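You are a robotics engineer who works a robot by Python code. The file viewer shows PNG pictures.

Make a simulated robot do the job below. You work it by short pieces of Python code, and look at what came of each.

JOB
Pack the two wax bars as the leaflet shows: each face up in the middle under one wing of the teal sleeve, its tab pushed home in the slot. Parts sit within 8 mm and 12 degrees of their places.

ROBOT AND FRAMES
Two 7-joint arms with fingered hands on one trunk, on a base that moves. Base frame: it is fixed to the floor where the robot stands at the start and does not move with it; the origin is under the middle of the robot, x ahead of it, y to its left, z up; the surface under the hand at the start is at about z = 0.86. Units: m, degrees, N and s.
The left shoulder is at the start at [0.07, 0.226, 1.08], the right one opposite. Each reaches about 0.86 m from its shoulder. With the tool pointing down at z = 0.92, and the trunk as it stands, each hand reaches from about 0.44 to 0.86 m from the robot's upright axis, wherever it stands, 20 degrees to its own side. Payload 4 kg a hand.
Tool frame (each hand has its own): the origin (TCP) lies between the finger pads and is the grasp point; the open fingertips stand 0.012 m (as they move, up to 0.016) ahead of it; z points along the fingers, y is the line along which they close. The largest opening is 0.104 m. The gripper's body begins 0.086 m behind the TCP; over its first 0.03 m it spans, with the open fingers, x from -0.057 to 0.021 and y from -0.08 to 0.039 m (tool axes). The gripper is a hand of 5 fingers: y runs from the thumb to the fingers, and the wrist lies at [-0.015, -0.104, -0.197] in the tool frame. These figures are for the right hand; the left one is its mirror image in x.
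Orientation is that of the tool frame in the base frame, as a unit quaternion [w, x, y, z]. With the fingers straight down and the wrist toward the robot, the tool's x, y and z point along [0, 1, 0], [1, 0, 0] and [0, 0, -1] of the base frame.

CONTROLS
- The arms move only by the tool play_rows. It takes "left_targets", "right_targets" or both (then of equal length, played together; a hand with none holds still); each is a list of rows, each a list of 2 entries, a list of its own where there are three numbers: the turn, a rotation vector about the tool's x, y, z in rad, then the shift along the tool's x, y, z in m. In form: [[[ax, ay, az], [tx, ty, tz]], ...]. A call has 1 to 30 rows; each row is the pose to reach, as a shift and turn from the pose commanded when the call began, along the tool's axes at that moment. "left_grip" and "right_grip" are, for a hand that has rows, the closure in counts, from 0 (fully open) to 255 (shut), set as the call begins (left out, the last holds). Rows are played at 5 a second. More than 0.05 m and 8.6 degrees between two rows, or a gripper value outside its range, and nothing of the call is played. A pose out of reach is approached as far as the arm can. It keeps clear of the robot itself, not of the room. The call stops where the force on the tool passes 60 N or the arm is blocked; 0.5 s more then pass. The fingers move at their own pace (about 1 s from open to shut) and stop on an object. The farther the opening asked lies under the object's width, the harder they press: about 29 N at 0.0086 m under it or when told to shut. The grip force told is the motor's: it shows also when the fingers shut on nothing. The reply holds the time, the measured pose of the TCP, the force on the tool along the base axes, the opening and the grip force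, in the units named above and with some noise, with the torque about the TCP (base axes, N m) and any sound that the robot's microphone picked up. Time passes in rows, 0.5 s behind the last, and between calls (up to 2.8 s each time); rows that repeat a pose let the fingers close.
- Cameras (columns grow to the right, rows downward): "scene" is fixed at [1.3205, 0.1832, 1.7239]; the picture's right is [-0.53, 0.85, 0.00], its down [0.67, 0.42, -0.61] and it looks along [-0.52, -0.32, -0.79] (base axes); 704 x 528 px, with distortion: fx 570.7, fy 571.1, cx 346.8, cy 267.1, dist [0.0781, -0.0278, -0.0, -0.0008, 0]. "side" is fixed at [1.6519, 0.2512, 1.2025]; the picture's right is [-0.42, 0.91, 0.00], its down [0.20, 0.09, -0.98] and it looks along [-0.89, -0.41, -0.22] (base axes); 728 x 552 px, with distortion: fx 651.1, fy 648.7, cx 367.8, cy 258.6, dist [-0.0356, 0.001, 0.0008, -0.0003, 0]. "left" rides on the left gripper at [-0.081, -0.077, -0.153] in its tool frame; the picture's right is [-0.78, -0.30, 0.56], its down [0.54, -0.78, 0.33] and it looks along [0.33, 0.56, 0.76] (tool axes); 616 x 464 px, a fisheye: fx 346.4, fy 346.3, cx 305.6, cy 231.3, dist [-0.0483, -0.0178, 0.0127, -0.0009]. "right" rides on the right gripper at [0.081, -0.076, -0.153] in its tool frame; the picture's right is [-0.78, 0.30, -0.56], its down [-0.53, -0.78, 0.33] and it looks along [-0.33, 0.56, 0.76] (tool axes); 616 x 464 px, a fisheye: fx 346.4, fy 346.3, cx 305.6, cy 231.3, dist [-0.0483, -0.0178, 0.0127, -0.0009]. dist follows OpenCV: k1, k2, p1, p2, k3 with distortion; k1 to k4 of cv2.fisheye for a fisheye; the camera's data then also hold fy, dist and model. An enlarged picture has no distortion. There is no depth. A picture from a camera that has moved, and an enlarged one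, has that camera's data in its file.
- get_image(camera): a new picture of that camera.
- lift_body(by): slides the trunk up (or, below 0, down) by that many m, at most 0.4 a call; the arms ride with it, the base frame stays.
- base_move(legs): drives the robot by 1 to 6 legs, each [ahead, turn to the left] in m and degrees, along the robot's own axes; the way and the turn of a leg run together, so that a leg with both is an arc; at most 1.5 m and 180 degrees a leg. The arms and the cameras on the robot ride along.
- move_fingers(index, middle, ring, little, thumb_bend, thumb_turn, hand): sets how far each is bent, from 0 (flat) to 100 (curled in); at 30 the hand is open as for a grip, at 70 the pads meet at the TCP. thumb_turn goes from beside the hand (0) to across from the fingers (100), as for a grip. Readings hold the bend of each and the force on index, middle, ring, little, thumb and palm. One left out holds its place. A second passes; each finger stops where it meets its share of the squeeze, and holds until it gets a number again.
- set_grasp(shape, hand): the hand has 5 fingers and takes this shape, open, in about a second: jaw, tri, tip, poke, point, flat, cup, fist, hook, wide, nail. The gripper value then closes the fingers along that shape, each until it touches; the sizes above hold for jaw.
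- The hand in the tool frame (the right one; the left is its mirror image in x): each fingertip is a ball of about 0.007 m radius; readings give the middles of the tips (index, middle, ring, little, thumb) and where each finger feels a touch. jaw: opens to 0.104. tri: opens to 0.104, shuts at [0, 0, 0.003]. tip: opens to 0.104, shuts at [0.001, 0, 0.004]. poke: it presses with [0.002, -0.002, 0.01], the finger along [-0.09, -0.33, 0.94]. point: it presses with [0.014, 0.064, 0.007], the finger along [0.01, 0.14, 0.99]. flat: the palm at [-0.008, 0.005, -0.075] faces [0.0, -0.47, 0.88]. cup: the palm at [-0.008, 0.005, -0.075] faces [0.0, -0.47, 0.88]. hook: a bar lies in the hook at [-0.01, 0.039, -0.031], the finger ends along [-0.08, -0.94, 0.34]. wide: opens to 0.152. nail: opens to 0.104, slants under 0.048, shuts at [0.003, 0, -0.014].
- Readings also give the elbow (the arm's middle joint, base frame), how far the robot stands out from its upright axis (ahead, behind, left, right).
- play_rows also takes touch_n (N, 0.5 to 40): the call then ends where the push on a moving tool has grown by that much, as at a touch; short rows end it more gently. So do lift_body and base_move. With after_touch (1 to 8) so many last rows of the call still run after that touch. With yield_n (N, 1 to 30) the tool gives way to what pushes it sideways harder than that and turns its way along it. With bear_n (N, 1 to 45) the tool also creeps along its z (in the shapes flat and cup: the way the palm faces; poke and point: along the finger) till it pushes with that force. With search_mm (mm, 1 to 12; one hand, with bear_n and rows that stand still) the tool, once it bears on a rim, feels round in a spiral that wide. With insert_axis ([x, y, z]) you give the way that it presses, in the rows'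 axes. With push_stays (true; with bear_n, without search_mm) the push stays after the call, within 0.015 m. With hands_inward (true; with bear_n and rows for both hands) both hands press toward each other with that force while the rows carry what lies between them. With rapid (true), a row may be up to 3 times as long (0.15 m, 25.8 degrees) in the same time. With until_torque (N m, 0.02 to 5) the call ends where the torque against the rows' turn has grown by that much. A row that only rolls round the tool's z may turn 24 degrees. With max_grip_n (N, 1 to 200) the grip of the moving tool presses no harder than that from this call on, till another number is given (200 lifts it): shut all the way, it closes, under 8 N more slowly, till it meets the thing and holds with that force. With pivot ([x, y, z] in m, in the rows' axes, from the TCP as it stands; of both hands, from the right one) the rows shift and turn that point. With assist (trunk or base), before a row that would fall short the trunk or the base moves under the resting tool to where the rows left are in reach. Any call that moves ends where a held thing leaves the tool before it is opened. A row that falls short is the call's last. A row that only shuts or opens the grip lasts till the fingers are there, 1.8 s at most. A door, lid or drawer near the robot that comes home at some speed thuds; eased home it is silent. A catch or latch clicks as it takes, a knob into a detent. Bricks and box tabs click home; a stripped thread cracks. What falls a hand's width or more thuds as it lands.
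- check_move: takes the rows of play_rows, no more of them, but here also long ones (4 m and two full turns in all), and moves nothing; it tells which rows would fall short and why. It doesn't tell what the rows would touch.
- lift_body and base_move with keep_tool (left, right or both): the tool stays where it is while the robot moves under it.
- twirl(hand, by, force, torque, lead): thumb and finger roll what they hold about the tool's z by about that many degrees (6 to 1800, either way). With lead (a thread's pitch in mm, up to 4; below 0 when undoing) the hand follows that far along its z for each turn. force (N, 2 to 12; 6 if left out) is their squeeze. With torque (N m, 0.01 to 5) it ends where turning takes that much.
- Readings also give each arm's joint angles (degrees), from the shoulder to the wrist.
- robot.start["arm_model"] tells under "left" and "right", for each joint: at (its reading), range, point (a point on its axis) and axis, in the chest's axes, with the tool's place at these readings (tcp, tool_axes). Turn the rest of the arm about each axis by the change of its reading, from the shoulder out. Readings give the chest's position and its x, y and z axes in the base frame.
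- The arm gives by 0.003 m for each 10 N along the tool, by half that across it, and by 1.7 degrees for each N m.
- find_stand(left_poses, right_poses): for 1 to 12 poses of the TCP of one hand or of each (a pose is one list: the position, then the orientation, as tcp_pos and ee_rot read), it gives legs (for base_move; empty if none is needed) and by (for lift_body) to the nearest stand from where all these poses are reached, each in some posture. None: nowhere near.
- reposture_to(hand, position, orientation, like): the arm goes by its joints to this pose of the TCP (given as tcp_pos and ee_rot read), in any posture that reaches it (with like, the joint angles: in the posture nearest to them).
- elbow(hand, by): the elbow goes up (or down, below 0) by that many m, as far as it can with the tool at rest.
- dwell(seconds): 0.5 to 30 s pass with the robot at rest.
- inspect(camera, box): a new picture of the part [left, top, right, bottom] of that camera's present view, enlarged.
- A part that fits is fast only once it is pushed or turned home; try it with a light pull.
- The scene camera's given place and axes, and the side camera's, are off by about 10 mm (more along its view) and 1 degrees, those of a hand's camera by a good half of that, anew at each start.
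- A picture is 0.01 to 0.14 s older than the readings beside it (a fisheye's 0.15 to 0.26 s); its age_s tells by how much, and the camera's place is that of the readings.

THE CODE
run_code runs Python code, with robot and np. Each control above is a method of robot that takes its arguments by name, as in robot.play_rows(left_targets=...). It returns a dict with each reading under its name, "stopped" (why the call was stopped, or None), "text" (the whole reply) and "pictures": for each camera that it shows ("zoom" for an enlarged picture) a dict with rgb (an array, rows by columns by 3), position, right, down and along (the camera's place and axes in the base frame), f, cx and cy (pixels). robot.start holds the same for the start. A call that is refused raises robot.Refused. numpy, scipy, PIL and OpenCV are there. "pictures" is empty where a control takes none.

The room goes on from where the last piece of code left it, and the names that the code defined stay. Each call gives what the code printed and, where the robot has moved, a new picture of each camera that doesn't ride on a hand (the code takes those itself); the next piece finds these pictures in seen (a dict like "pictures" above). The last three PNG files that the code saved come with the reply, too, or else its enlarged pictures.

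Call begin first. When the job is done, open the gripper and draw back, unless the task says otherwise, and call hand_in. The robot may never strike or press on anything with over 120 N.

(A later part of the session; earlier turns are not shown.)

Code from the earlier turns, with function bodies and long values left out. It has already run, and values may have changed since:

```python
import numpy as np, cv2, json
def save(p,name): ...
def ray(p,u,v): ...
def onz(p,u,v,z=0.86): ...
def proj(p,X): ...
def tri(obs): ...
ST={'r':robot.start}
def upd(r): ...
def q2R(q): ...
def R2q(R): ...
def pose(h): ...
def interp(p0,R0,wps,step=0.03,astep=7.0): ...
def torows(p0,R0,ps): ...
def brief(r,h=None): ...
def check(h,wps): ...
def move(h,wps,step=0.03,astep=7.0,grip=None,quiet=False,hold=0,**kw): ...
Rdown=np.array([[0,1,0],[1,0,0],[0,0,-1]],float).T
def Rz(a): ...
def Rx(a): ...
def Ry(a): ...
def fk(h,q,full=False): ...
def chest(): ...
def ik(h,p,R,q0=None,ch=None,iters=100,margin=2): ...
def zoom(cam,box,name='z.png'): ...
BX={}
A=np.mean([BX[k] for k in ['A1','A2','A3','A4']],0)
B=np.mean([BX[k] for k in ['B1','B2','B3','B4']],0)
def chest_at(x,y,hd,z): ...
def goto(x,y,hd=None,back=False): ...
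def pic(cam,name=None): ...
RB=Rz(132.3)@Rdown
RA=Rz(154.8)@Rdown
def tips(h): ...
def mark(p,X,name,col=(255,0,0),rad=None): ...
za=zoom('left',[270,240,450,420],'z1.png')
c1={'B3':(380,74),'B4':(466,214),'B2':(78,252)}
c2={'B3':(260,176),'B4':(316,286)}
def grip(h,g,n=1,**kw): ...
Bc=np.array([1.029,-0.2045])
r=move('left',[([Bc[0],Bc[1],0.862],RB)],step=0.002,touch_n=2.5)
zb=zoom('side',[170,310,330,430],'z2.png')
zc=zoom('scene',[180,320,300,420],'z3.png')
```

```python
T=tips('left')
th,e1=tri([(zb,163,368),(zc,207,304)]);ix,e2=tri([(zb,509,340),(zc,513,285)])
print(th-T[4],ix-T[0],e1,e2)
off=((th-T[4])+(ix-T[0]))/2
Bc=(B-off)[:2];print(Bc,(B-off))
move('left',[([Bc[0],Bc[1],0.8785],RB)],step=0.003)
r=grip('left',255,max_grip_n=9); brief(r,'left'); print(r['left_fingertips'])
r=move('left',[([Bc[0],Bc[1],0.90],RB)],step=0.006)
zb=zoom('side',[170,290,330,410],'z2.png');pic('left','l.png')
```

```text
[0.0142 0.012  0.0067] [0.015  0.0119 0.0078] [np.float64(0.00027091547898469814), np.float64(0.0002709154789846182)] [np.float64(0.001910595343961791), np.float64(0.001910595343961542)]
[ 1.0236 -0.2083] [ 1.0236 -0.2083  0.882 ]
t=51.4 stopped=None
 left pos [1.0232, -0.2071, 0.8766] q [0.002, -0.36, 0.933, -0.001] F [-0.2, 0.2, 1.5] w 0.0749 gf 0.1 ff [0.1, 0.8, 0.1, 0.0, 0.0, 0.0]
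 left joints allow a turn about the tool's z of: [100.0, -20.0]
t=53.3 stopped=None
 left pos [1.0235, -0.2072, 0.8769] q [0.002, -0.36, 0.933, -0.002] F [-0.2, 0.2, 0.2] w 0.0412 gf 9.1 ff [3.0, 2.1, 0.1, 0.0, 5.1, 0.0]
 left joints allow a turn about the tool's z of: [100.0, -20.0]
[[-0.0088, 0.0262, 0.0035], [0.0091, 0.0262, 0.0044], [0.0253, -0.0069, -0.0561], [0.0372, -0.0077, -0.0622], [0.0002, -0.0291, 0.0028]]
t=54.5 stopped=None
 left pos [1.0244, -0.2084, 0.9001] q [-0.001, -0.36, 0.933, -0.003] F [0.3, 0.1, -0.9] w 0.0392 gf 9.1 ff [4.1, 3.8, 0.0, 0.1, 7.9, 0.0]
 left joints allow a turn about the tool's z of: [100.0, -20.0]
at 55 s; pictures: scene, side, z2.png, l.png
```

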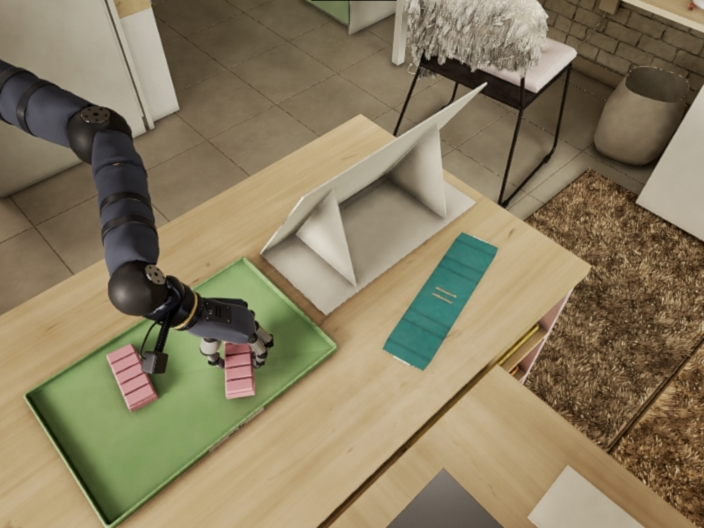

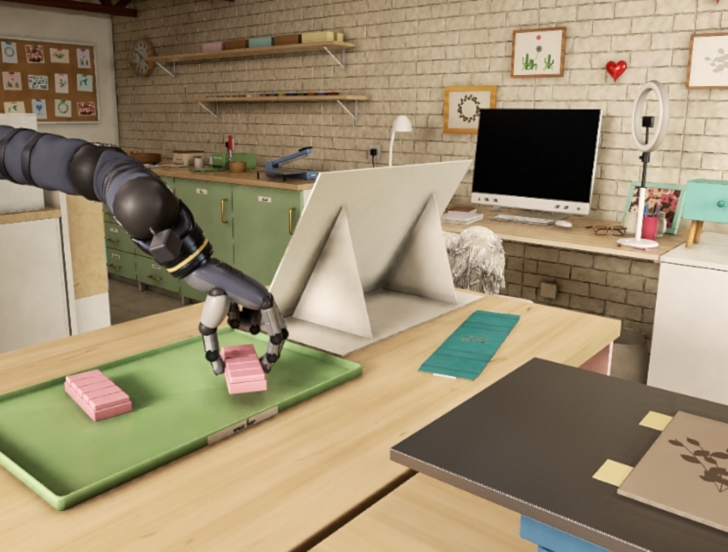

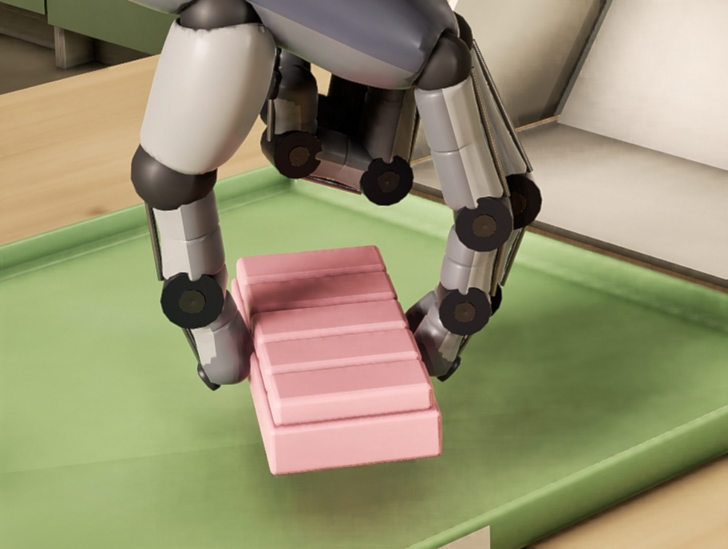

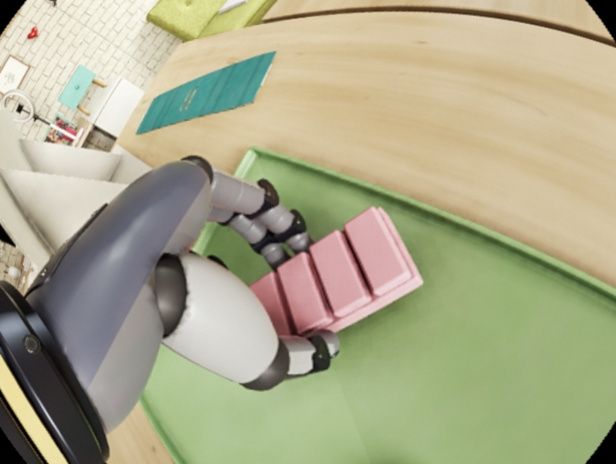

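```python
Rh=Rz(88)@Rdown
r=move('left',[([Bc[0],Bc[1]-0.02,1.0],RB),([1.0,-0.40,1.12],Rz(100)@Rdown),([0.98,-0.45,1.14],Rh)],step=0.02,astep=4)
print(r['left_elbow'],r['left_joint angles'])
r=upd(robot.base_move(legs=[[0,10]]));print(r['robot x, y, heading'],r['stopped'],r['left_tcp_pos'],r['left_elbow'])
Ac=(A-off)[:2];print(Ac)
upd(robot.set_grasp(shape='tri',hand='right'))
wp=[([Ac[0]+0.03,Ac[1],1.05],RA),([Ac[0],Ac[1],0.92],RA)]
c=check('right',wp)
if 'every row' in c['text']:
    move('right',wp,grip=65); print(ST['r']['right_joint angles'],ST['r']['right_elbow'])
    R1p=pic('right','r.png')
```

```text
t=59.1 stopped=None
 left pos [0.9788, -0.4521, 1.1391] q [-0.001, 0.013, 1.0, 0.004] F [0.0, -0.4, -0.7] w 0.0391 gf 8.7 ff [4.3, 3.5, 0.1, 0.0, 8.0, 0.2]
 left joints allow a turn about the tool's z of: [200.0, -140.0]
[0.7015, -0.6633, 1.199] [99.5, 54.2, -66.0, 118.5, 75.9, -98.6, 60.3]
[1.1769, -0.9538, 97.8] None [0.8957, -0.493, 1.1392] [0.6592, -0.7437, 1.2]
[ 1.1261 -0.3486]
every row is in reach
right fingertips at the last pose, as now bent (base frame): [[1.07, -0.333, 0.916], [1.076, -0.316, 0.915], [1.143, -0.33, 0.972], [1.15, -0.32, 0.975], [1.179, -0.375, 0.917]]
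t=65.0 stopped=None
 right pos [1.1263, -0.3501, 0.9197] q [0.0, -0.534, 0.845, -0.003] F [0.6, 0.2, 0.8] w 0.0777 gf 0.1 ff [0.1, 0.1, 0.0, 0.0, 0.0, 0.1]
 right joints allow a turn about the tool's z of: [170.0, -80.0]
[72.0, 27.7, -69.0, 84.8, 75.8, -63.7, -4.6] [1.4826, -0.5469, 1.0677]
at 65 s; pictures: scene, side, r.png
```

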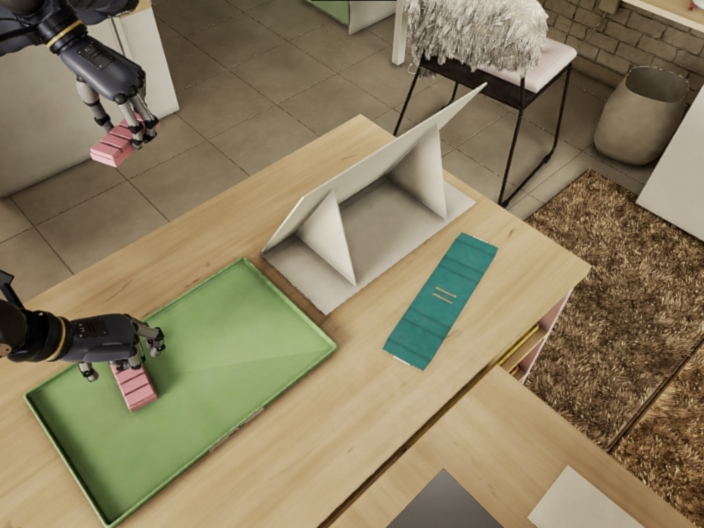

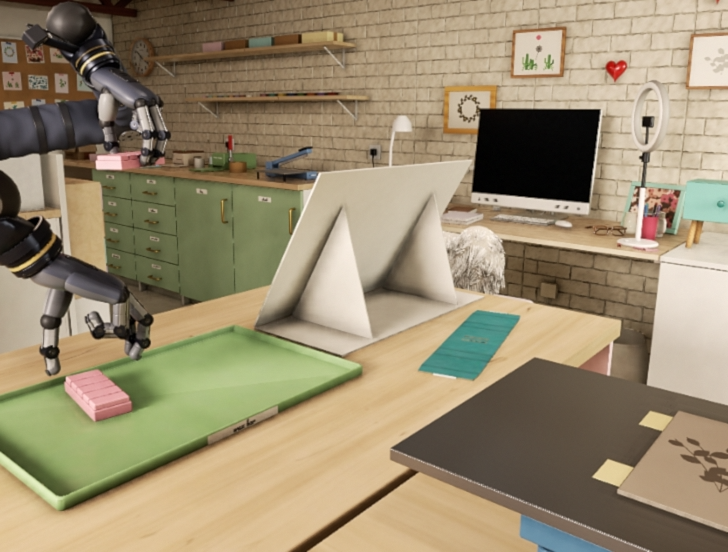

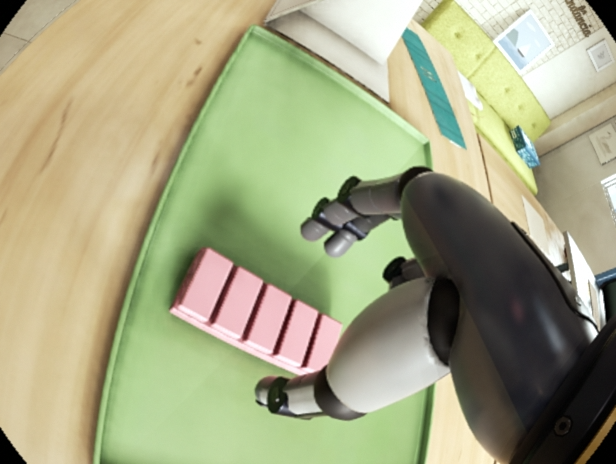

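```python
r=move('right',[([Ac[0],Ac[1],0.89],RA),([Ac[0],Ac[1],0.879],RA)],step=0.004,touch_n=3)
T=tips('right');print(T)
zb2=zoom('side',[20,320,180,440],'z2.png');mark(zb2,T,'z2.png',rad=0.007)
zc2=zoom('scene',[70,325,190,425],'z3.png');pic('right','r.png')
```

```text
t=67.7 stopped=None
 right pos [1.1241, -0.3478, 0.8772] q [-0.001, -0.538, 0.843, 0.002] F [0.1, 0.2, 0.3] w 0.0777 gf 0.0 ff [0.0, 0.0, 0.0, 0.0, 0.0, 0.0]
 right joints allow a turn about the tool's z of: [170.0, -80.0]
[[ 1.0783 -0.3363  0.8731]
 [ 1.0867 -0.3207  0.873 ]
 [ 1.1409 -0.3274  0.9318]
 [ 1.1466 -0.3184  0.9384]
 [ 1.1665 -0.3675  0.8741]]
at 68 s; pictures: scene, side, z2.png, z3.png, r.png
```

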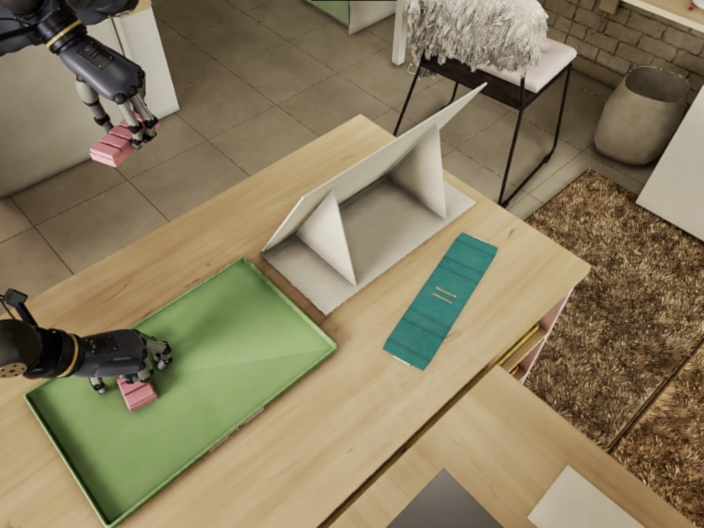

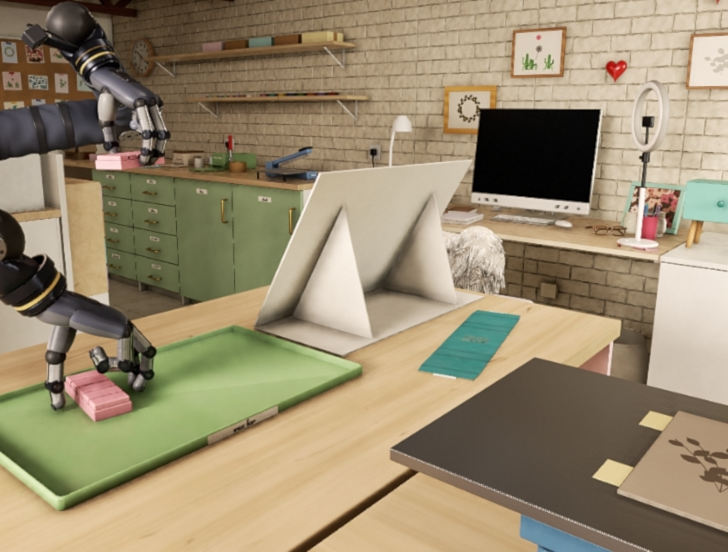

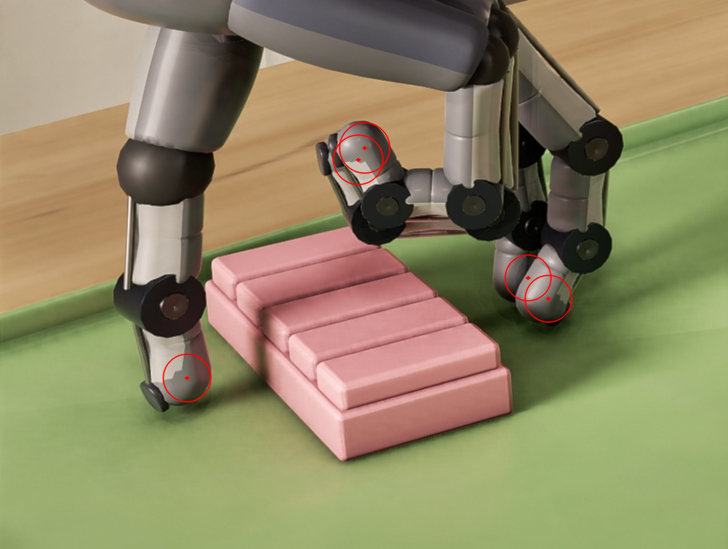

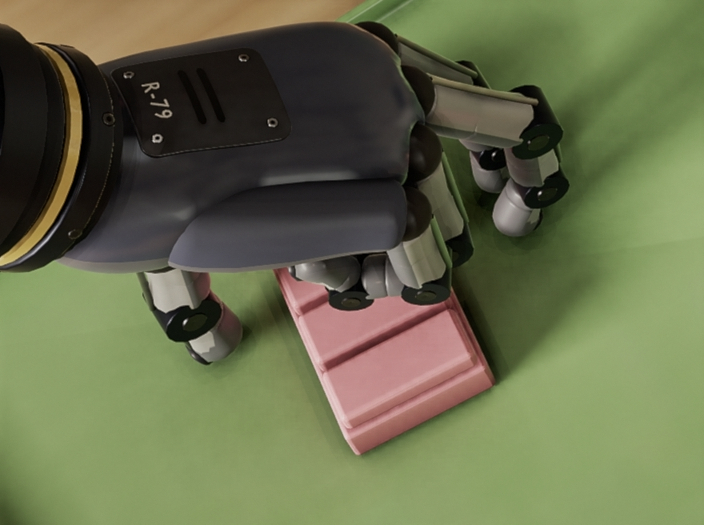

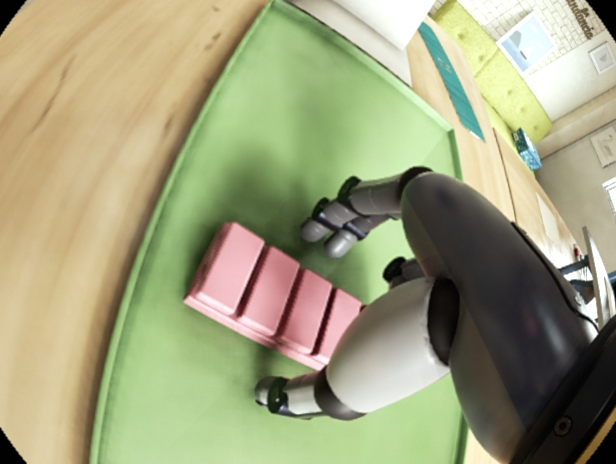

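```python
th,e1=tri([(zb2,186,381),(zc2,216,337)]);md,e2=tri([(zb2,547,301),(zc2,517,213)])
print(th-T[4],md-T[1],e1,e2)
off2=((th-T[4])+(md-T[1]))/2
Ac=(A-off2)[:2];print(Ac)
CAL=[(zb2,186,381,T[4]),(zc2,216,337,T[4]),(zb2,547,301,T[1]),(zc2,517,213,T[1])]
move('right',[([Ac[0],Ac[1],0.8785],RA)],step=0.003)
r=grip('right',255,n=3,max_grip_n=9); brief(r,'right'); print(r['right_fingertips'])
r=move('right',[([Ac[0],Ac[1],0.91],RA)],step=0.006)
zoom('side',[20,290,180,410],'z2.png');pic('right','r.png')
```

```text
[0.0126 0.0122 0.0073] [0.0132 0.0114 0.0067] [np.float64(0.0023348991869346046), np.float64(0.002334899186934448)] [np.float64(0.0011263419012913917), np.float64(0.001126341901291642)]
[ 1.1278 -0.3485]
t=68.5 stopped=None
 right pos [1.129, -0.3485, 0.8791] q [0.0, -0.534, 0.845, 0.001] F [-0.9, 0.6, 0.5] w 0.0777 gf 0.1 ff [0.0, 0.1, 0.1, 0.0, 0.0, 0.1]
 right joints allow a turn about the tool's z of: [170.0, -80.0]
t=71.2 stopped=None
 right pos [1.1301, -0.3486, 0.8783] q [0.0, -0.534, 0.845, 0.001] F [0.3, 0.5, -0.2] w 0.0376 gf 9.1 ff [4.4, 4.8, 0.1, 0.0, 9.2, 0.1]
 right joints allow a turn about the tool's z of: [170.0, -80.0]
[[0.009, 0.0235, 0.0035], [-0.0085, 0.0242, 0.004], [-0.0249, -0.0069, -0.0625], [-0.0366, -0.0068, -0.0681], [0.0003, -0.0301, 0.0024]]
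t=72.8 stopped=None
 right pos [1.1262, -0.3477, 0.9119] q [-0.001, -0.536, 0.844, -0.002] F [0.0, 0.2, -1.0] w 0.037 gf 9.3 ff [4.2, 4.7, 0.0, 0.0, 9.1, 0.0]
 right joints allow a turn about the tool's z of: [170.0, -80.0]
at 73 s; pictures: scene, side, z2.png, r.png
```

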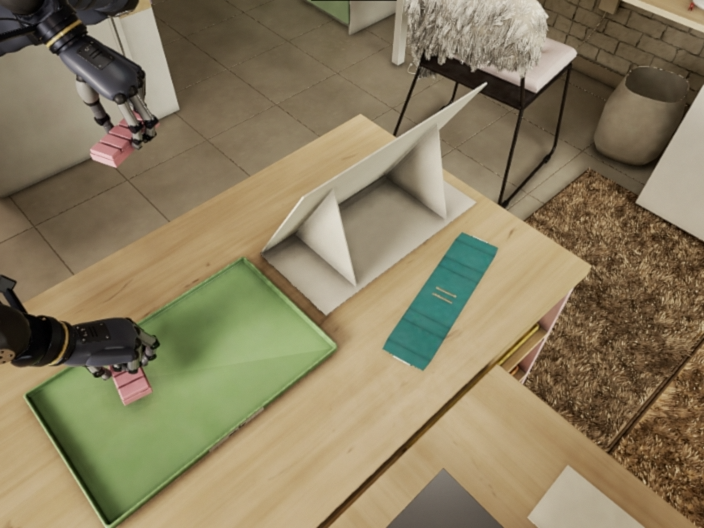

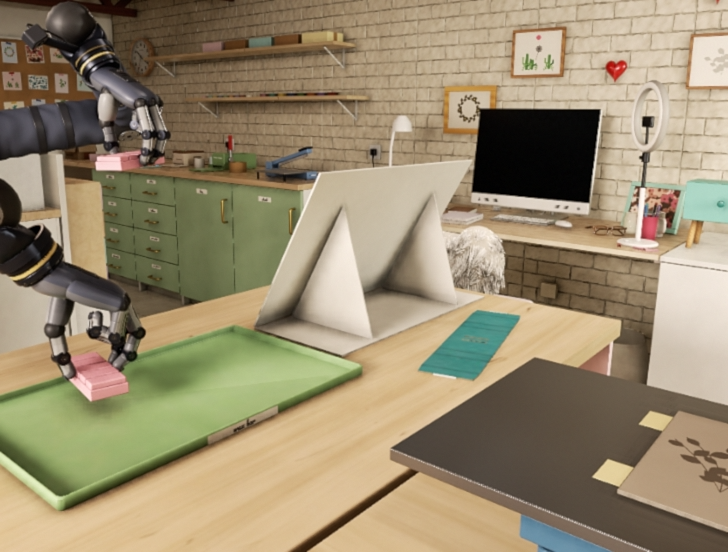

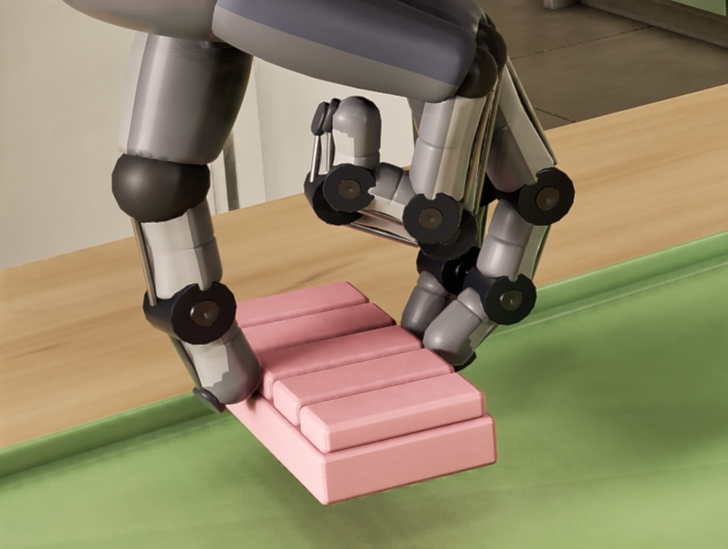

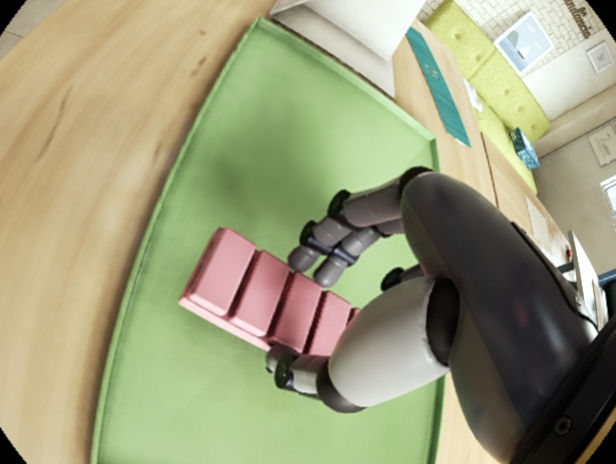

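```python
r=move('right',[([Ac[0],Ac[1],0.885],RA)],step=0.006)
r=move('right',[([Ac[0],Ac[1],0.874],RA)],step=0.001,touch_n=2)
r=grip('right',105,n=2); brief(r,'right')
p,_=pose('right')
r=move('right',[([p[0],p[1],0.870],RA)],step=0.001,touch_n=2)
r=upd(robot.play_rows(right_targets=[[[0,0,0],[0,0,-0.001]]]))
r=grip('right',255,n=3,max_grip_n=10); brief(r,'right'); print(r['right_fingertips'])
r=move('right',[([Ac[0],Ac[1],0.91],RA)],step=0.006)
zoom('side',[20,290,180,410],'z2.png');zoom('side',[70,110,190,200],'z3.png');print(r['left_grip_width'],r['left_finger forces'])
```

```text
t=74.4 stopped=None
 right pos [1.1283, -0.3494, 0.8862] q [0.001, -0.537, 0.844, 0.001] F [-0.9, -1.2, 3.2] w 0.037 gf 9.5 ff [4.4, 4.6, 0.0, 0.0, 9.4, 0.0]
 right joints allow a turn about the tool's z of: [170.0, -80.0]
t=75.4 stopped=stopped in row 3 (right hand): the force on the tool changed by as much as was asked; the commanded pose now lies on the row's line, as far along as the tool got
 right pos [1.1282, -0.3495, 0.8863] q [0.001, -0.537, 0.844, 0.002] F [-1.2, 0.8, 0.6] w 0.0374 gf 8.8 ff [4.5, 4.6, 0.0, 0.1, 9.2, 0.1]
 right joints allow a turn about the tool's z of: [170.0, -80.0] | stopped in row 3 (right hand): the force on the tool changed by as much as was asked; the commanded pose now lies on the row's line, as far along as the tool got
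t=77.0 stopped=None
 right pos [1.128, -0.3493, 0.8857] q [0.001, -0.537, 0.844, 0.001] F [-0.6, 0.6, -0.1] w 0.0614 gf 0.0 ff [0.0, 0.1, 0.0, 0.0, 0.1, 0.0]
 right joints allow a turn about the tool's z of: [170.0, -80.0]
t=80.2 stopped=stopped in row 13 (right hand): the force on the tool changed by as much as was asked; the commanded pose now lies on the row's line, as far along as the tool got
 right pos [1.1284, -0.3483, 0.8751] q [0.001, -0.537, 0.844, 0.002] F [-0.4, 0.5, 0.7] w 0.0621 gf 0.1 ff [0.0, 1.0, 0.0, 0.0, 0.0, 0.0]
 right joints allow a turn about the tool's z of: [170.0, -80.0] | stopped in row 13 (right hand): the force on the tool changed by as much as was asked; the commanded pose now lies on the row's line, as far along as the tool got
t=82.7 stopped=None
 right pos [1.1286, -0.3482, 0.8762] q [0.001, -0.537, 0.844, 0.001] F [0.1, -0.7, -0.2] w 0.0384 gf 10.5 ff [5.1, 4.5, 0.0, 0.0, 9.7, 0.0]
 right joints allow a turn about the tool's z of: [170.0, -80.0]
[[0.0091, 0.0255, 0.0043], [-0.0077, 0.0249, 0.0034], [-0.0255, -0.0069, -0.0615], [-0.0353, -0.0087, -0.0683], [0.0, -0.0284, 0.0033]]
t=84.4 stopped=None
 right pos [1.1278, -0.3489, 0.9099] q [0.001, -0.537, 0.844, 0.001] F [0.3, 0.1, -1.2] w 0.0384 gf 9.9 ff [5.3, 4.3, 0.0, 0.1, 9.6, 0.0]
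 right joints allow a turn about the tool's z of: [170.0, -80.0]
0.038 [5.0, 3.6, 0.0, 0.0, 8.5, 0.0]
at 84 s; pictures: scene, side, z2.png, z3.png
```

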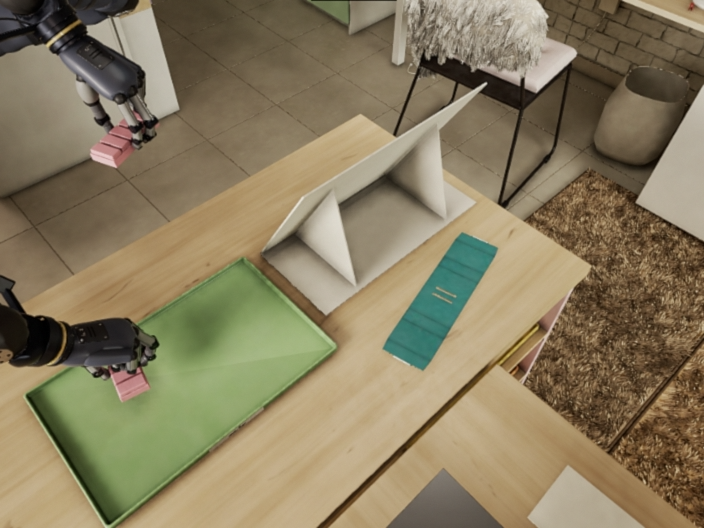

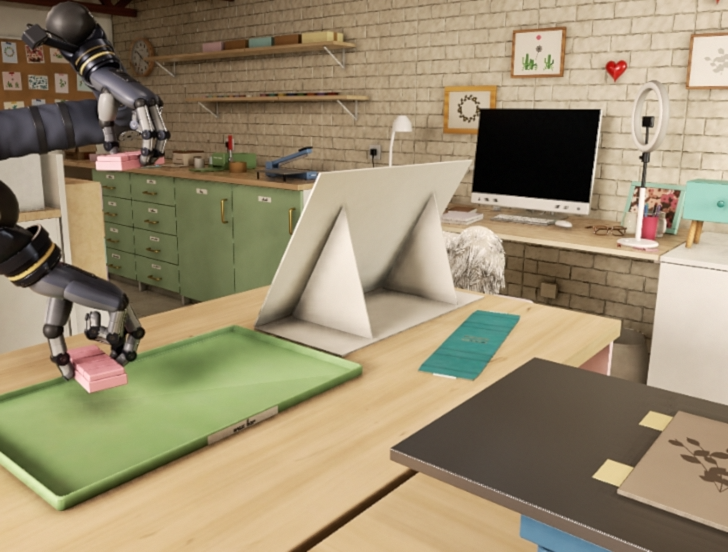

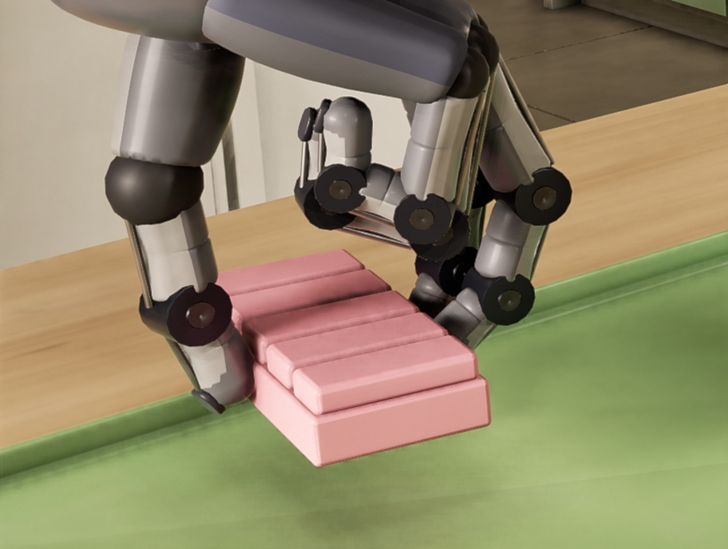

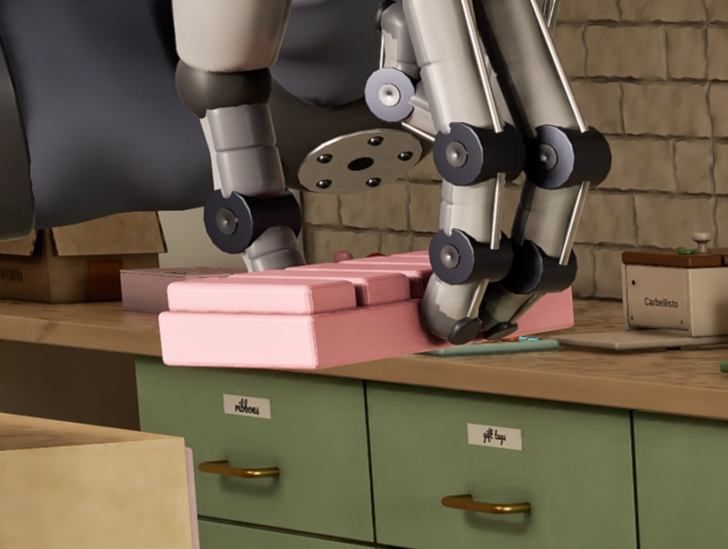

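```python
H=ST['r']['robot x, y, heading'];Rb=Rz(H[2]);o=np.array([H[0],H[1],0])
pr=o+Rb@np.array([0.5,-0.2,1.14])
r=move('right',[([Ac[0],Ac[1],1.0],RA),(pr,Rb@Rdown)],step=0.02,astep=4)
SC=np.array([0.708,0.0])
for (x,y,hd,cz) in [(0.545,0.51,-75,1.15),(0.545,0.53,-90,1.15),(0.50,0.60,-75,1.15),(0.545,0.62,-80,1.15),(0.35,0.5,-55,1.15)]:
    ch=chest_at(x,y,hd,cz);print((x,y,hd,cz))
    for h,yaw,dx in [('right',0,-0.15),('right',0,0),('right',0,0.16),('left',-180,-0.16),('left',-180,0),('left',-180,0.15),('left',-90,0),('right',-90,0)]:
        for zz in (0.88,):
            q0=np.array(robot.start[h+'_joint angles']);
            for a in np.linspace(hd,yaw,5):
                q,e,ea,pts=ik(h,[SC[0]+dx,SC[1],zz],Rz(a)@Rdown,q0=q0,ch=ch);q0=q
            print('  ',h,yaw,dx,q.round(0),round(e,4),round(ea,1),pts[3].round(2))
```

```text
t=88.8 stopped=None
 right pos [1.307, -0.4337, 1.141] q [-0.001, -0.067, 0.998, -0.005] F [0.8, -0.6, -1.5] w 0.0379 gf 10.4 ff [5.3, 4.1, 0.0, 0.0, 9.5, 0.0]
 right joints allow a turn about the tool's z of: [140.0, -180.0]
(0.545, 0.51, -75, 1.15)
   right 0 -0.15 [ 64.  48. -67. 106.  89. -63. -25.] 0.0 0.0 [0.17 0.12 1.04]
   right 0 0 [ 71.  25. -75.  90.  82. -61. -14.] 0.0 0.0 [0.31 0.07 1.05]
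   right 0 0.16 [ 74.  -5. -73.  57.  78. -60. -19.] 0.0001 0.0 [0.47 0.09 1.05]
   left -180 -0.16 [ 75.   6. -79.  74.  98. -66. -44.] 0.0 0.0 [0.88 0.2  1.06]
   left -180 0 [ 72.  25. -72.  79. 103. -75. -57.] 0.0 0.0 [0.97 0.25 1.05]
   left -180 0.15 [ 69.  35. -63.  69. 105. -87. -75.] 0.0001 0.0 [1.02 0.29 1.05]
   left -90 0 [ 66.  27. -74. 109.  39. -83.  61.] 0.0 0.0 [0.98 0.27 1.02]
   right -90 0 [  67.   10.  -75.   98.   30. -105.   88.] 0.0 0.0 [0.39 0.08 1.01]
(0.545, 0.53, -90, 1.15)
   right 0 -0.15 [ 72.  24. -74.  85.  93. -66. -35.] 0.0 0.0 [0.2  0.17 1.05]
   right 0 0 [ 74.   1. -76.  67.  88. -63. -30.] 0.0 0.0 [0.34 0.14 1.05]
   right 0 0.16 [ 79. -21. -83.  40.  92. -53. -31.] 0.0402 5.9 [0.46 0.16 1.11]
   left -180 -0.16 [ 72.  27. -74.  87.  95. -65. -37.] 0.0 0.0 [0.9  0.17 1.05]
   left -180 0 [ 65.  46. -64.  90. 102. -74. -53.] 0.0 0.0 [0.99 0.24 1.04]
   left -180 0.15 [ 59.  56. -53.  80. 107. -85. -72.] 0.0 0.0 [1.04 0.29 1.05]
   left -90 0 [ 58.  45. -64. 118.  38. -86.  63.] 0.0001 0.0 [0.99 0.25 1.02]
   right -90 0 [ 72.  -8. -81.  79.  33. -93.  81.] 0.0 0.0 [0.39 0.15 1.04]
(0.5, 0.6, -75, 1.15)
   right 0 -0.15 [ 67.  33. -64.  80.  91. -68. -37.] 0.0 0.0 [0.21 0.17 1.04]
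   right 0 0 [ 73.   9. -67.  58.  85. -65. -34.] 0.0001 0.0 [0.35 0.16 1.05]
   right 0 0.16 [ 84. -21. -90.  15. 113. -54. -48.] 0.0249 3.2 [0.51 0.22 1.11]
   left -180 -0.16 [ 76.  -4. -69.  40.  98. -77. -66.] 0.0 0.0 [0.78 0.27 1.07]
   left -180 0 [ 76.  10. -65.  41. 100. -86. -79.] 0.0 0.0 [0.86 0.29 1.07]
   left -180 0.15 [  80.   13.  -61.   18.   98.  -96. -101.] 0.0092 1.2 [0.84 0.28 1.11]
   left -90 0 [ 68.  23. -70.  87.  44. -73.  45.] 0.0 0.0 [0.92 0.34 1.03]
   right -90 0 [ 71.   1. -73.  72.  30. -91.  77.] 0.0 0.0 [0.39 0.17 1.04]
(0.545, 0.62, -80, 1.15)
   right 0 -0.15 [ 69.  29. -64.  71.  93. -72. -46.] 0.0 0.0 [0.24 0.21 1.04]
   right 0 0 [ 74.   6. -66.  51.  88. -68. -43.] 0.0001 0.0 [0.38 0.2  1.05]
   right 0 0.16 [ 84. -21. -90.  16. 114. -55. -52.] 0.0289 3.7 [0.52 0.24 1.11]
   left -180 -0.16 [ 77.  -6. -67.  36.  96. -76. -65.] 0.0001 0.0 [0.78 0.27 1.07]
   left -180 0 [ 75.  12. -64.  44.  99. -83. -74.] 0.0 0.0 [0.89 0.29 1.06]
   left -180 0.15 [ 79.  16. -60.  23.  98. -94. -95.] 0.0001 0.0 [0.91 0.29 1.09]
   left -90 0 [ 68.  23. -69.  87.  41. -75.  49.] 0.0 0.0 [0.94 0.32 1.03]
   right -90 0 [ 71.   1. -73.  71.  31. -88.  73.] 0.0001 0.0 [0.4  0.2  1.04]
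(0.35, 0.5, -55, 1.15)
   right 0 -0.15 [ 63.  46. -66. 106.  74. -61.  -0.] 0.0 0.0 [0.15 0.01 1.04]
   right 0 0 [ 70.  21. -70.  79.  70. -61.  -2.] 0.0 0.0 [0.3  0.01 1.04]
   right 0 0.16 [ 83. -21. -71.   4.  89. -53. -37.] 0.0119 0.3 [0.47 0.12 1.1 ]
   left -180 -0.16 [ 76.  -4. -75.  51. 105. -82. -74.] 0.0 0.0 [0.73 0.29 1.07]
   left -180 0 [  80.   -3.  -69.   22.  103.  -96. -100.] 0.0 0.0 [0.73 0.28 1.09]
   left -180 0.15 [  85.    1.  -64.    4.   95. -103. -119.] 0.0561 3.4 [0.78 0.32 1.1 ]
   left -90 0 [ 70.  22. -72.  86.  55. -65.  27.] 0.0 0.0 [0.83 0.39 1.04]
   right -90 0 [  69.    2.  -70.   75.   26. -106.   92.] 0.0 0.0 [0.39 0.06 1.03]
at 89 s; pictures: scene, side
```

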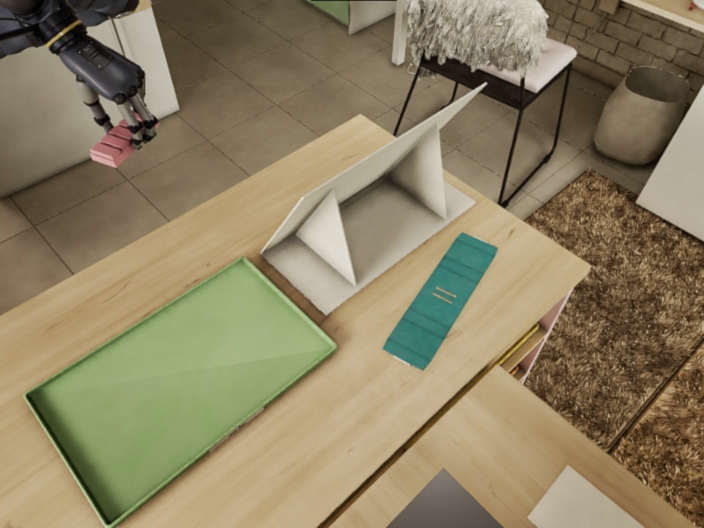

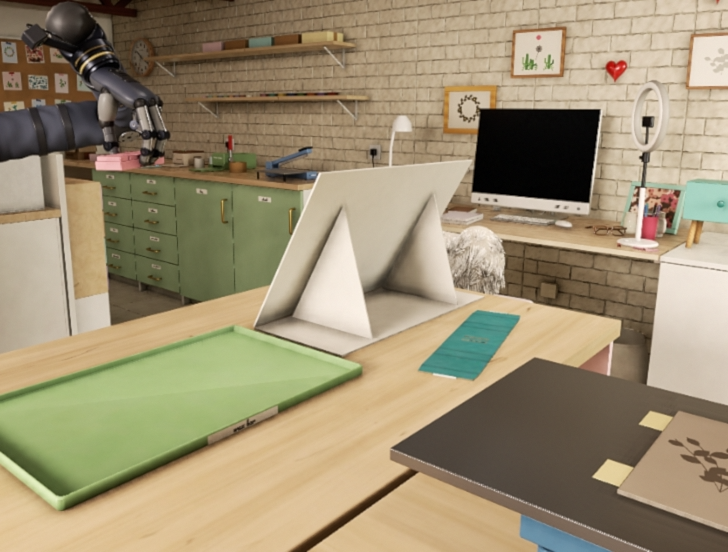

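```python
r=upd(robot.lift_body(by=0.16)); brief(r); print(r['left_elbow'],r['right_elbow'],r['stands out'])
r=goto(-0.015,-0.78,89); brief(r)
if not r['stopped']:
    r=goto(0.0,-0.05); brief(r)
PL=pic('left','l.png');PR=pic('right','r.png')
```

```text
t=91.5 stopped=None
 left pos [0.8953, -0.492, 1.298] q [-0.002, -0.074, 0.997, 0.004] F [-0.5, 0.3, 0.3] w 0.038 gf 8.9 ff [4.5, 3.3, 0.1, 0.1, 7.8, 0.0]
 right pos [1.3079, -0.4326, 1.3003] q [0.0, -0.067, 0.998, -0.003] F [0.8, 0.2, -0.8] w 0.0385 gf 10.1 ff [5.3, 4.5, 0.0, 0.0, 9.7, 0.1]
[0.6614, -0.7437, 1.3587] [1.5965, -0.5989, 1.3408] [0.56, 0.27, 0.555, 0.543]
[[0, 73.90373759294249], [1.204504898288089, 0], [0, -82.70373759294247]] None [-0.0125, -0.7822, 89.6]
t=104.5 stopped=None
 left pos [-0.2259, -0.2903, 1.2991] q [-0.001, -0.004, 1.0, 0.004] F [-0.3, -0.6, -0.9] w 0.0373 gf 9.1 ff [4.3, 3.2, 0.1, 0.0, 7.4, 0.1]
 right pos [0.19, -0.2878, 1.3008] q [-0.001, 0.007, 1.0, -0.001] F [0.7, 0.6, -1.0] w 0.0378 gf 9.8 ff [4.8, 4.4, 0.0, 0.0, 9.1, 0.0]
[[0, -0.5780492735232485], [0.7323066912161871, 0]] None [-0.0021, -0.0427, 89.0]
t=109.5 stopped=None
 left pos [-0.2127, 0.45, 1.2972] q [-0.002, 0.001, 1.0, 0.004] F [-0.2, 0.0, -1.5] w 0.0373 gf 8.8 ff [4.3, 3.1, 0.1, 0.0, 7.4, 0.0]
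 right pos [0.2041, 0.4469, 1.3011] q [0.006, 0.014, 1.0, 0.0] F [-0.5, 0.6, -0.5] w 0.0378 gf 10.4 ff [5.1, 4.5, 0.0, 0.0, 9.6, 0.0]
at 109 s; pictures: scene, side, l.png, r.png
```

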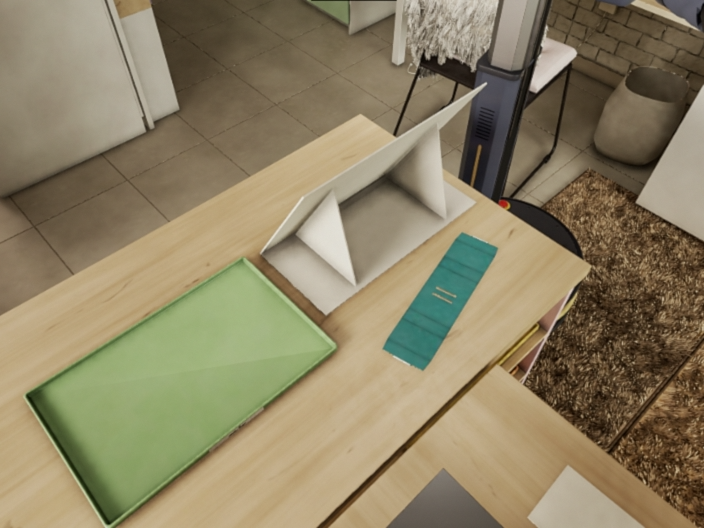

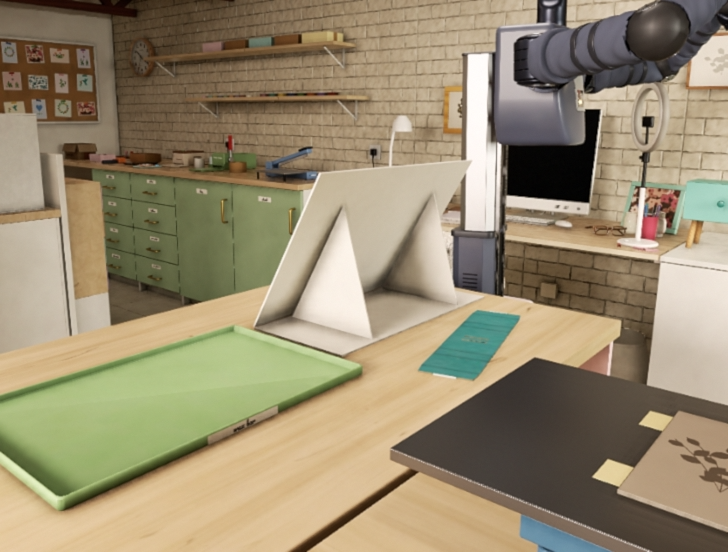

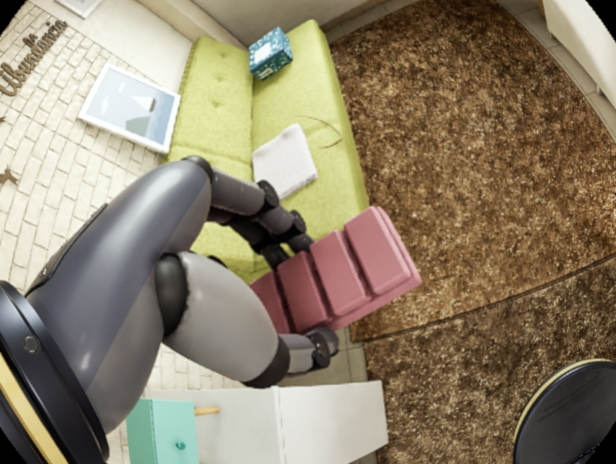

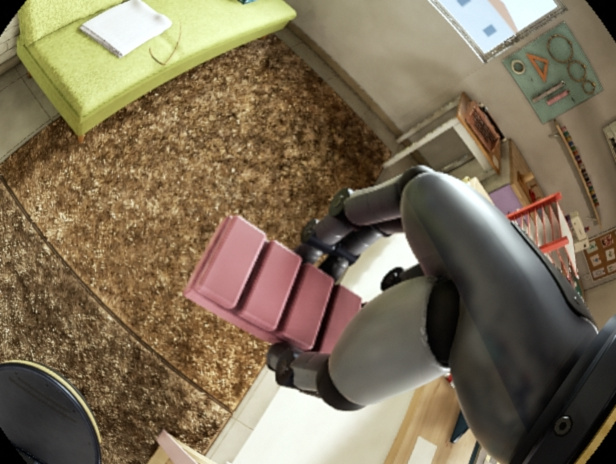

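```python
nv=np.array([0.968,-0.25]);mv=np.array([0.25,0.968])
for uv in [(278,385),(222,462)]:
    X=onz(PR,*uv,0.0);print(X,X[:2]@nv,X[:2]@mv)
for uv in [(415,392),(395,460)]:
    X=onz(PR,*uv,0.86);print(X,X[:2]@nv,X[:2]@mv)
print('sofa',onz(PR,82,140,0))
r=goto(0.16,0.66,0); brief(r)
PL=pic('left','l.png');PR=pic('right','r.png')
```

```text
[0.9322 0.5823 0.    ] 0.7567652879889085 0.7967248490225927
[0.7877 0.1266 0.    ] 0.7308764453144811 0.3194336519662091
[0.8627 0.5539 0.86  ] 0.6966234168027337 0.7518628236402012
[0.8475 0.3538 0.86  ] 0.7319262819528415 0.5543386841714586
sofa [-0.4573  1.1418  0.    ]
[[0, -11.989852763448198], [0.7211544217433601, 0], [0, -77.01014723655179]] None [0.1597, 0.6538, -0.0]
t=117.9 stopped=None
 left pos [0.6495, 0.8692, 1.3073] q [-0.002, 0.702, 0.713, 0.007] F [0.1, -0.5, -0.4] w 0.039 gf 9.4 ff [4.0, 4.0, 0.1, 0.0, 7.9, 0.0]
 right pos [0.6569, 0.4493, 1.3073] q [0.004, 0.71, 0.704, -0.003] F [-0.5, -0.7, -1.2] w 0.0382 gf 10.4 ff [5.4, 4.2, 0.0, 0.1, 9.5, 0.1]
at 118 s; pictures: scene, side, l.png, r.png
```

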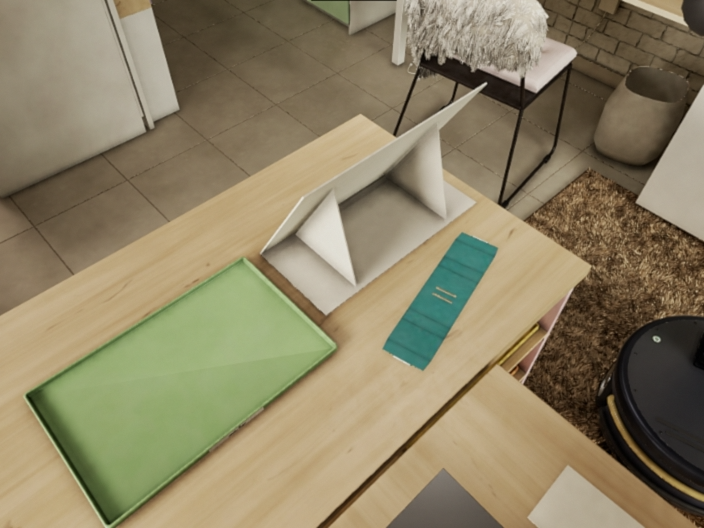

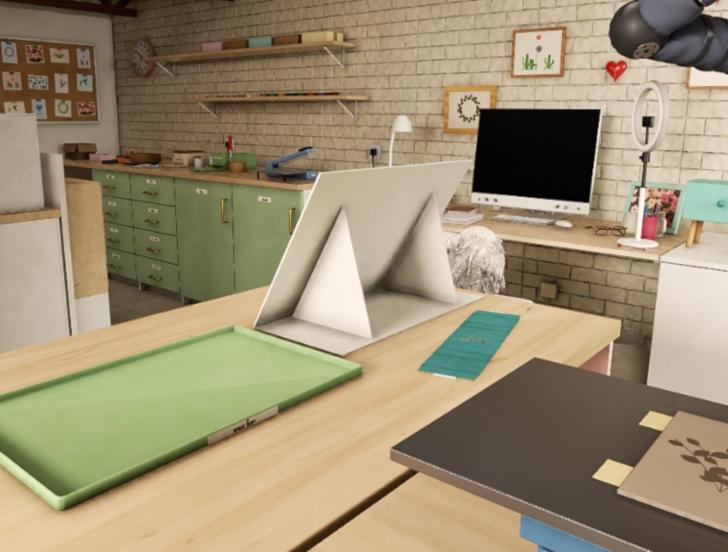

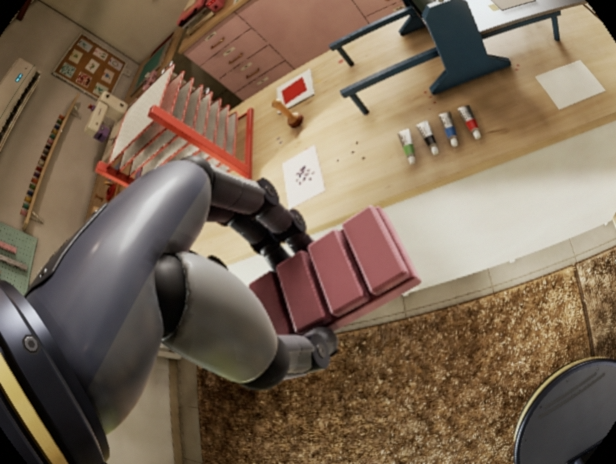

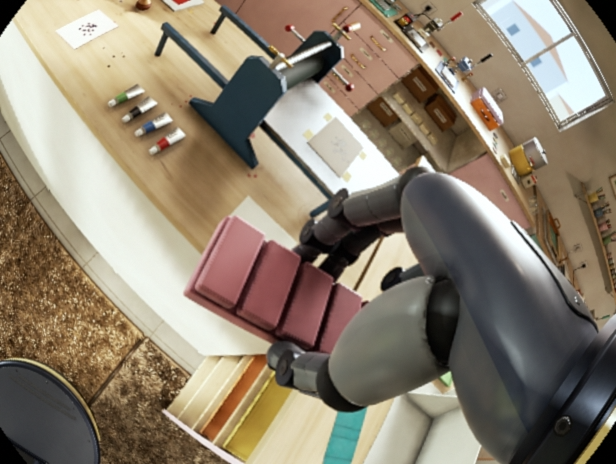

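```python
for n,a,b in [('press foot L',(432,92),(190,99)),('press foot R',(511,66),(254,168)),('press top',(424,12),(252,56))]:
    X,e=tri([(PL,*a),(PR,*b)]);print(n,X,e[0].round(4),(X[:2]@nv).round(3),(X[:2]@mv).round(3))
for n,P_,uv,z_ in [('t2edge',PL,(400,190),0.86),('t2edge',PL,(560,130),0.86),('t2edge',PR,(60,125),0.86),('t2edge',PR,(180,245),0.86),('t2floor',PL,(500,265),0),('t2floor',PL,(580,235),0),('t2floor',PR,(100,280),0),('t1floor',PR,(165,410),0),('t1floor',PR,(205,358),0),('t1top',PR,(290,425),0.86)]:
    X=onz(P_,*uv,z_);print(n,X,(X[:2]@nv).round(3),(X[:2]@mv).round(3))
```

```text
press foot L [1.1114 0.6458 0.8931] 0.001 0.914 0.903
press foot R [1.0765 0.4334 0.862 ] 0.0032 0.934 0.689
press top [1.1034 0.582  1.0908] 0.0006 0.923 0.839
t2edge [0.966  0.8329 0.86  ] 0.727 1.048
t2edge [0.8688 0.4707 0.86  ] 0.723 0.673
t2edge [0.8916 0.8436 0.86  ] 0.652 1.04
t2edge [0.8299 0.4877 0.86  ] 0.681 0.68
t2floor [0.9356 0.6765 0.    ] 0.737 0.889
t2floor [0.8319 0.2842 0.    ] 0.734 0.483
t2floor [0.8492 0.6598 0.    ] 0.657 0.851
t1floor [0.4881 0.1813 0.    ] 0.427 0.298
t1floor [0.7834 0.1037 0.    ] 0.732 0.296
t1top [0.6038 0.1434 0.86  ] 0.549 0.29
at 118 s; pictures: none, as the robot has not moved
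```

```python
r=goto(0.540,0.525,-80); brief(r); print(r['left_elbow'],r['right_elbow'])
PL=pic('left','l.png');PR=pic('right','r.png')
```

```text
[[0, -18.710211929230923], [0.4015190281916911, 0], [0, -61.28978807076909]] None [0.5424, 0.5325, -79.8]
t=124.8 stopped=None
 left pos [0.8428, 0.0764, 1.3153] q [0.002, 0.995, 0.096, 0.005] F [0.1, -0.8, -0.6] w 0.0391 gf 8.8 ff [4.1, 4.2, 0.0, 0.0, 8.4, 0.0]
 right pos [0.4342, -0.0007, 1.3183] q [0.0, 0.997, 0.082, -0.007] F [0.8, -0.2, -1.1] w 0.0374 gf 10.1 ff [5.0, 4.0, 0.0, 0.0, 8.9, 0.1]
[1.0621, 0.3373, 1.3599] [0.1354, 0.1513, 1.3464]
at 125 s; pictures: scene, side, l.png, r.png
```

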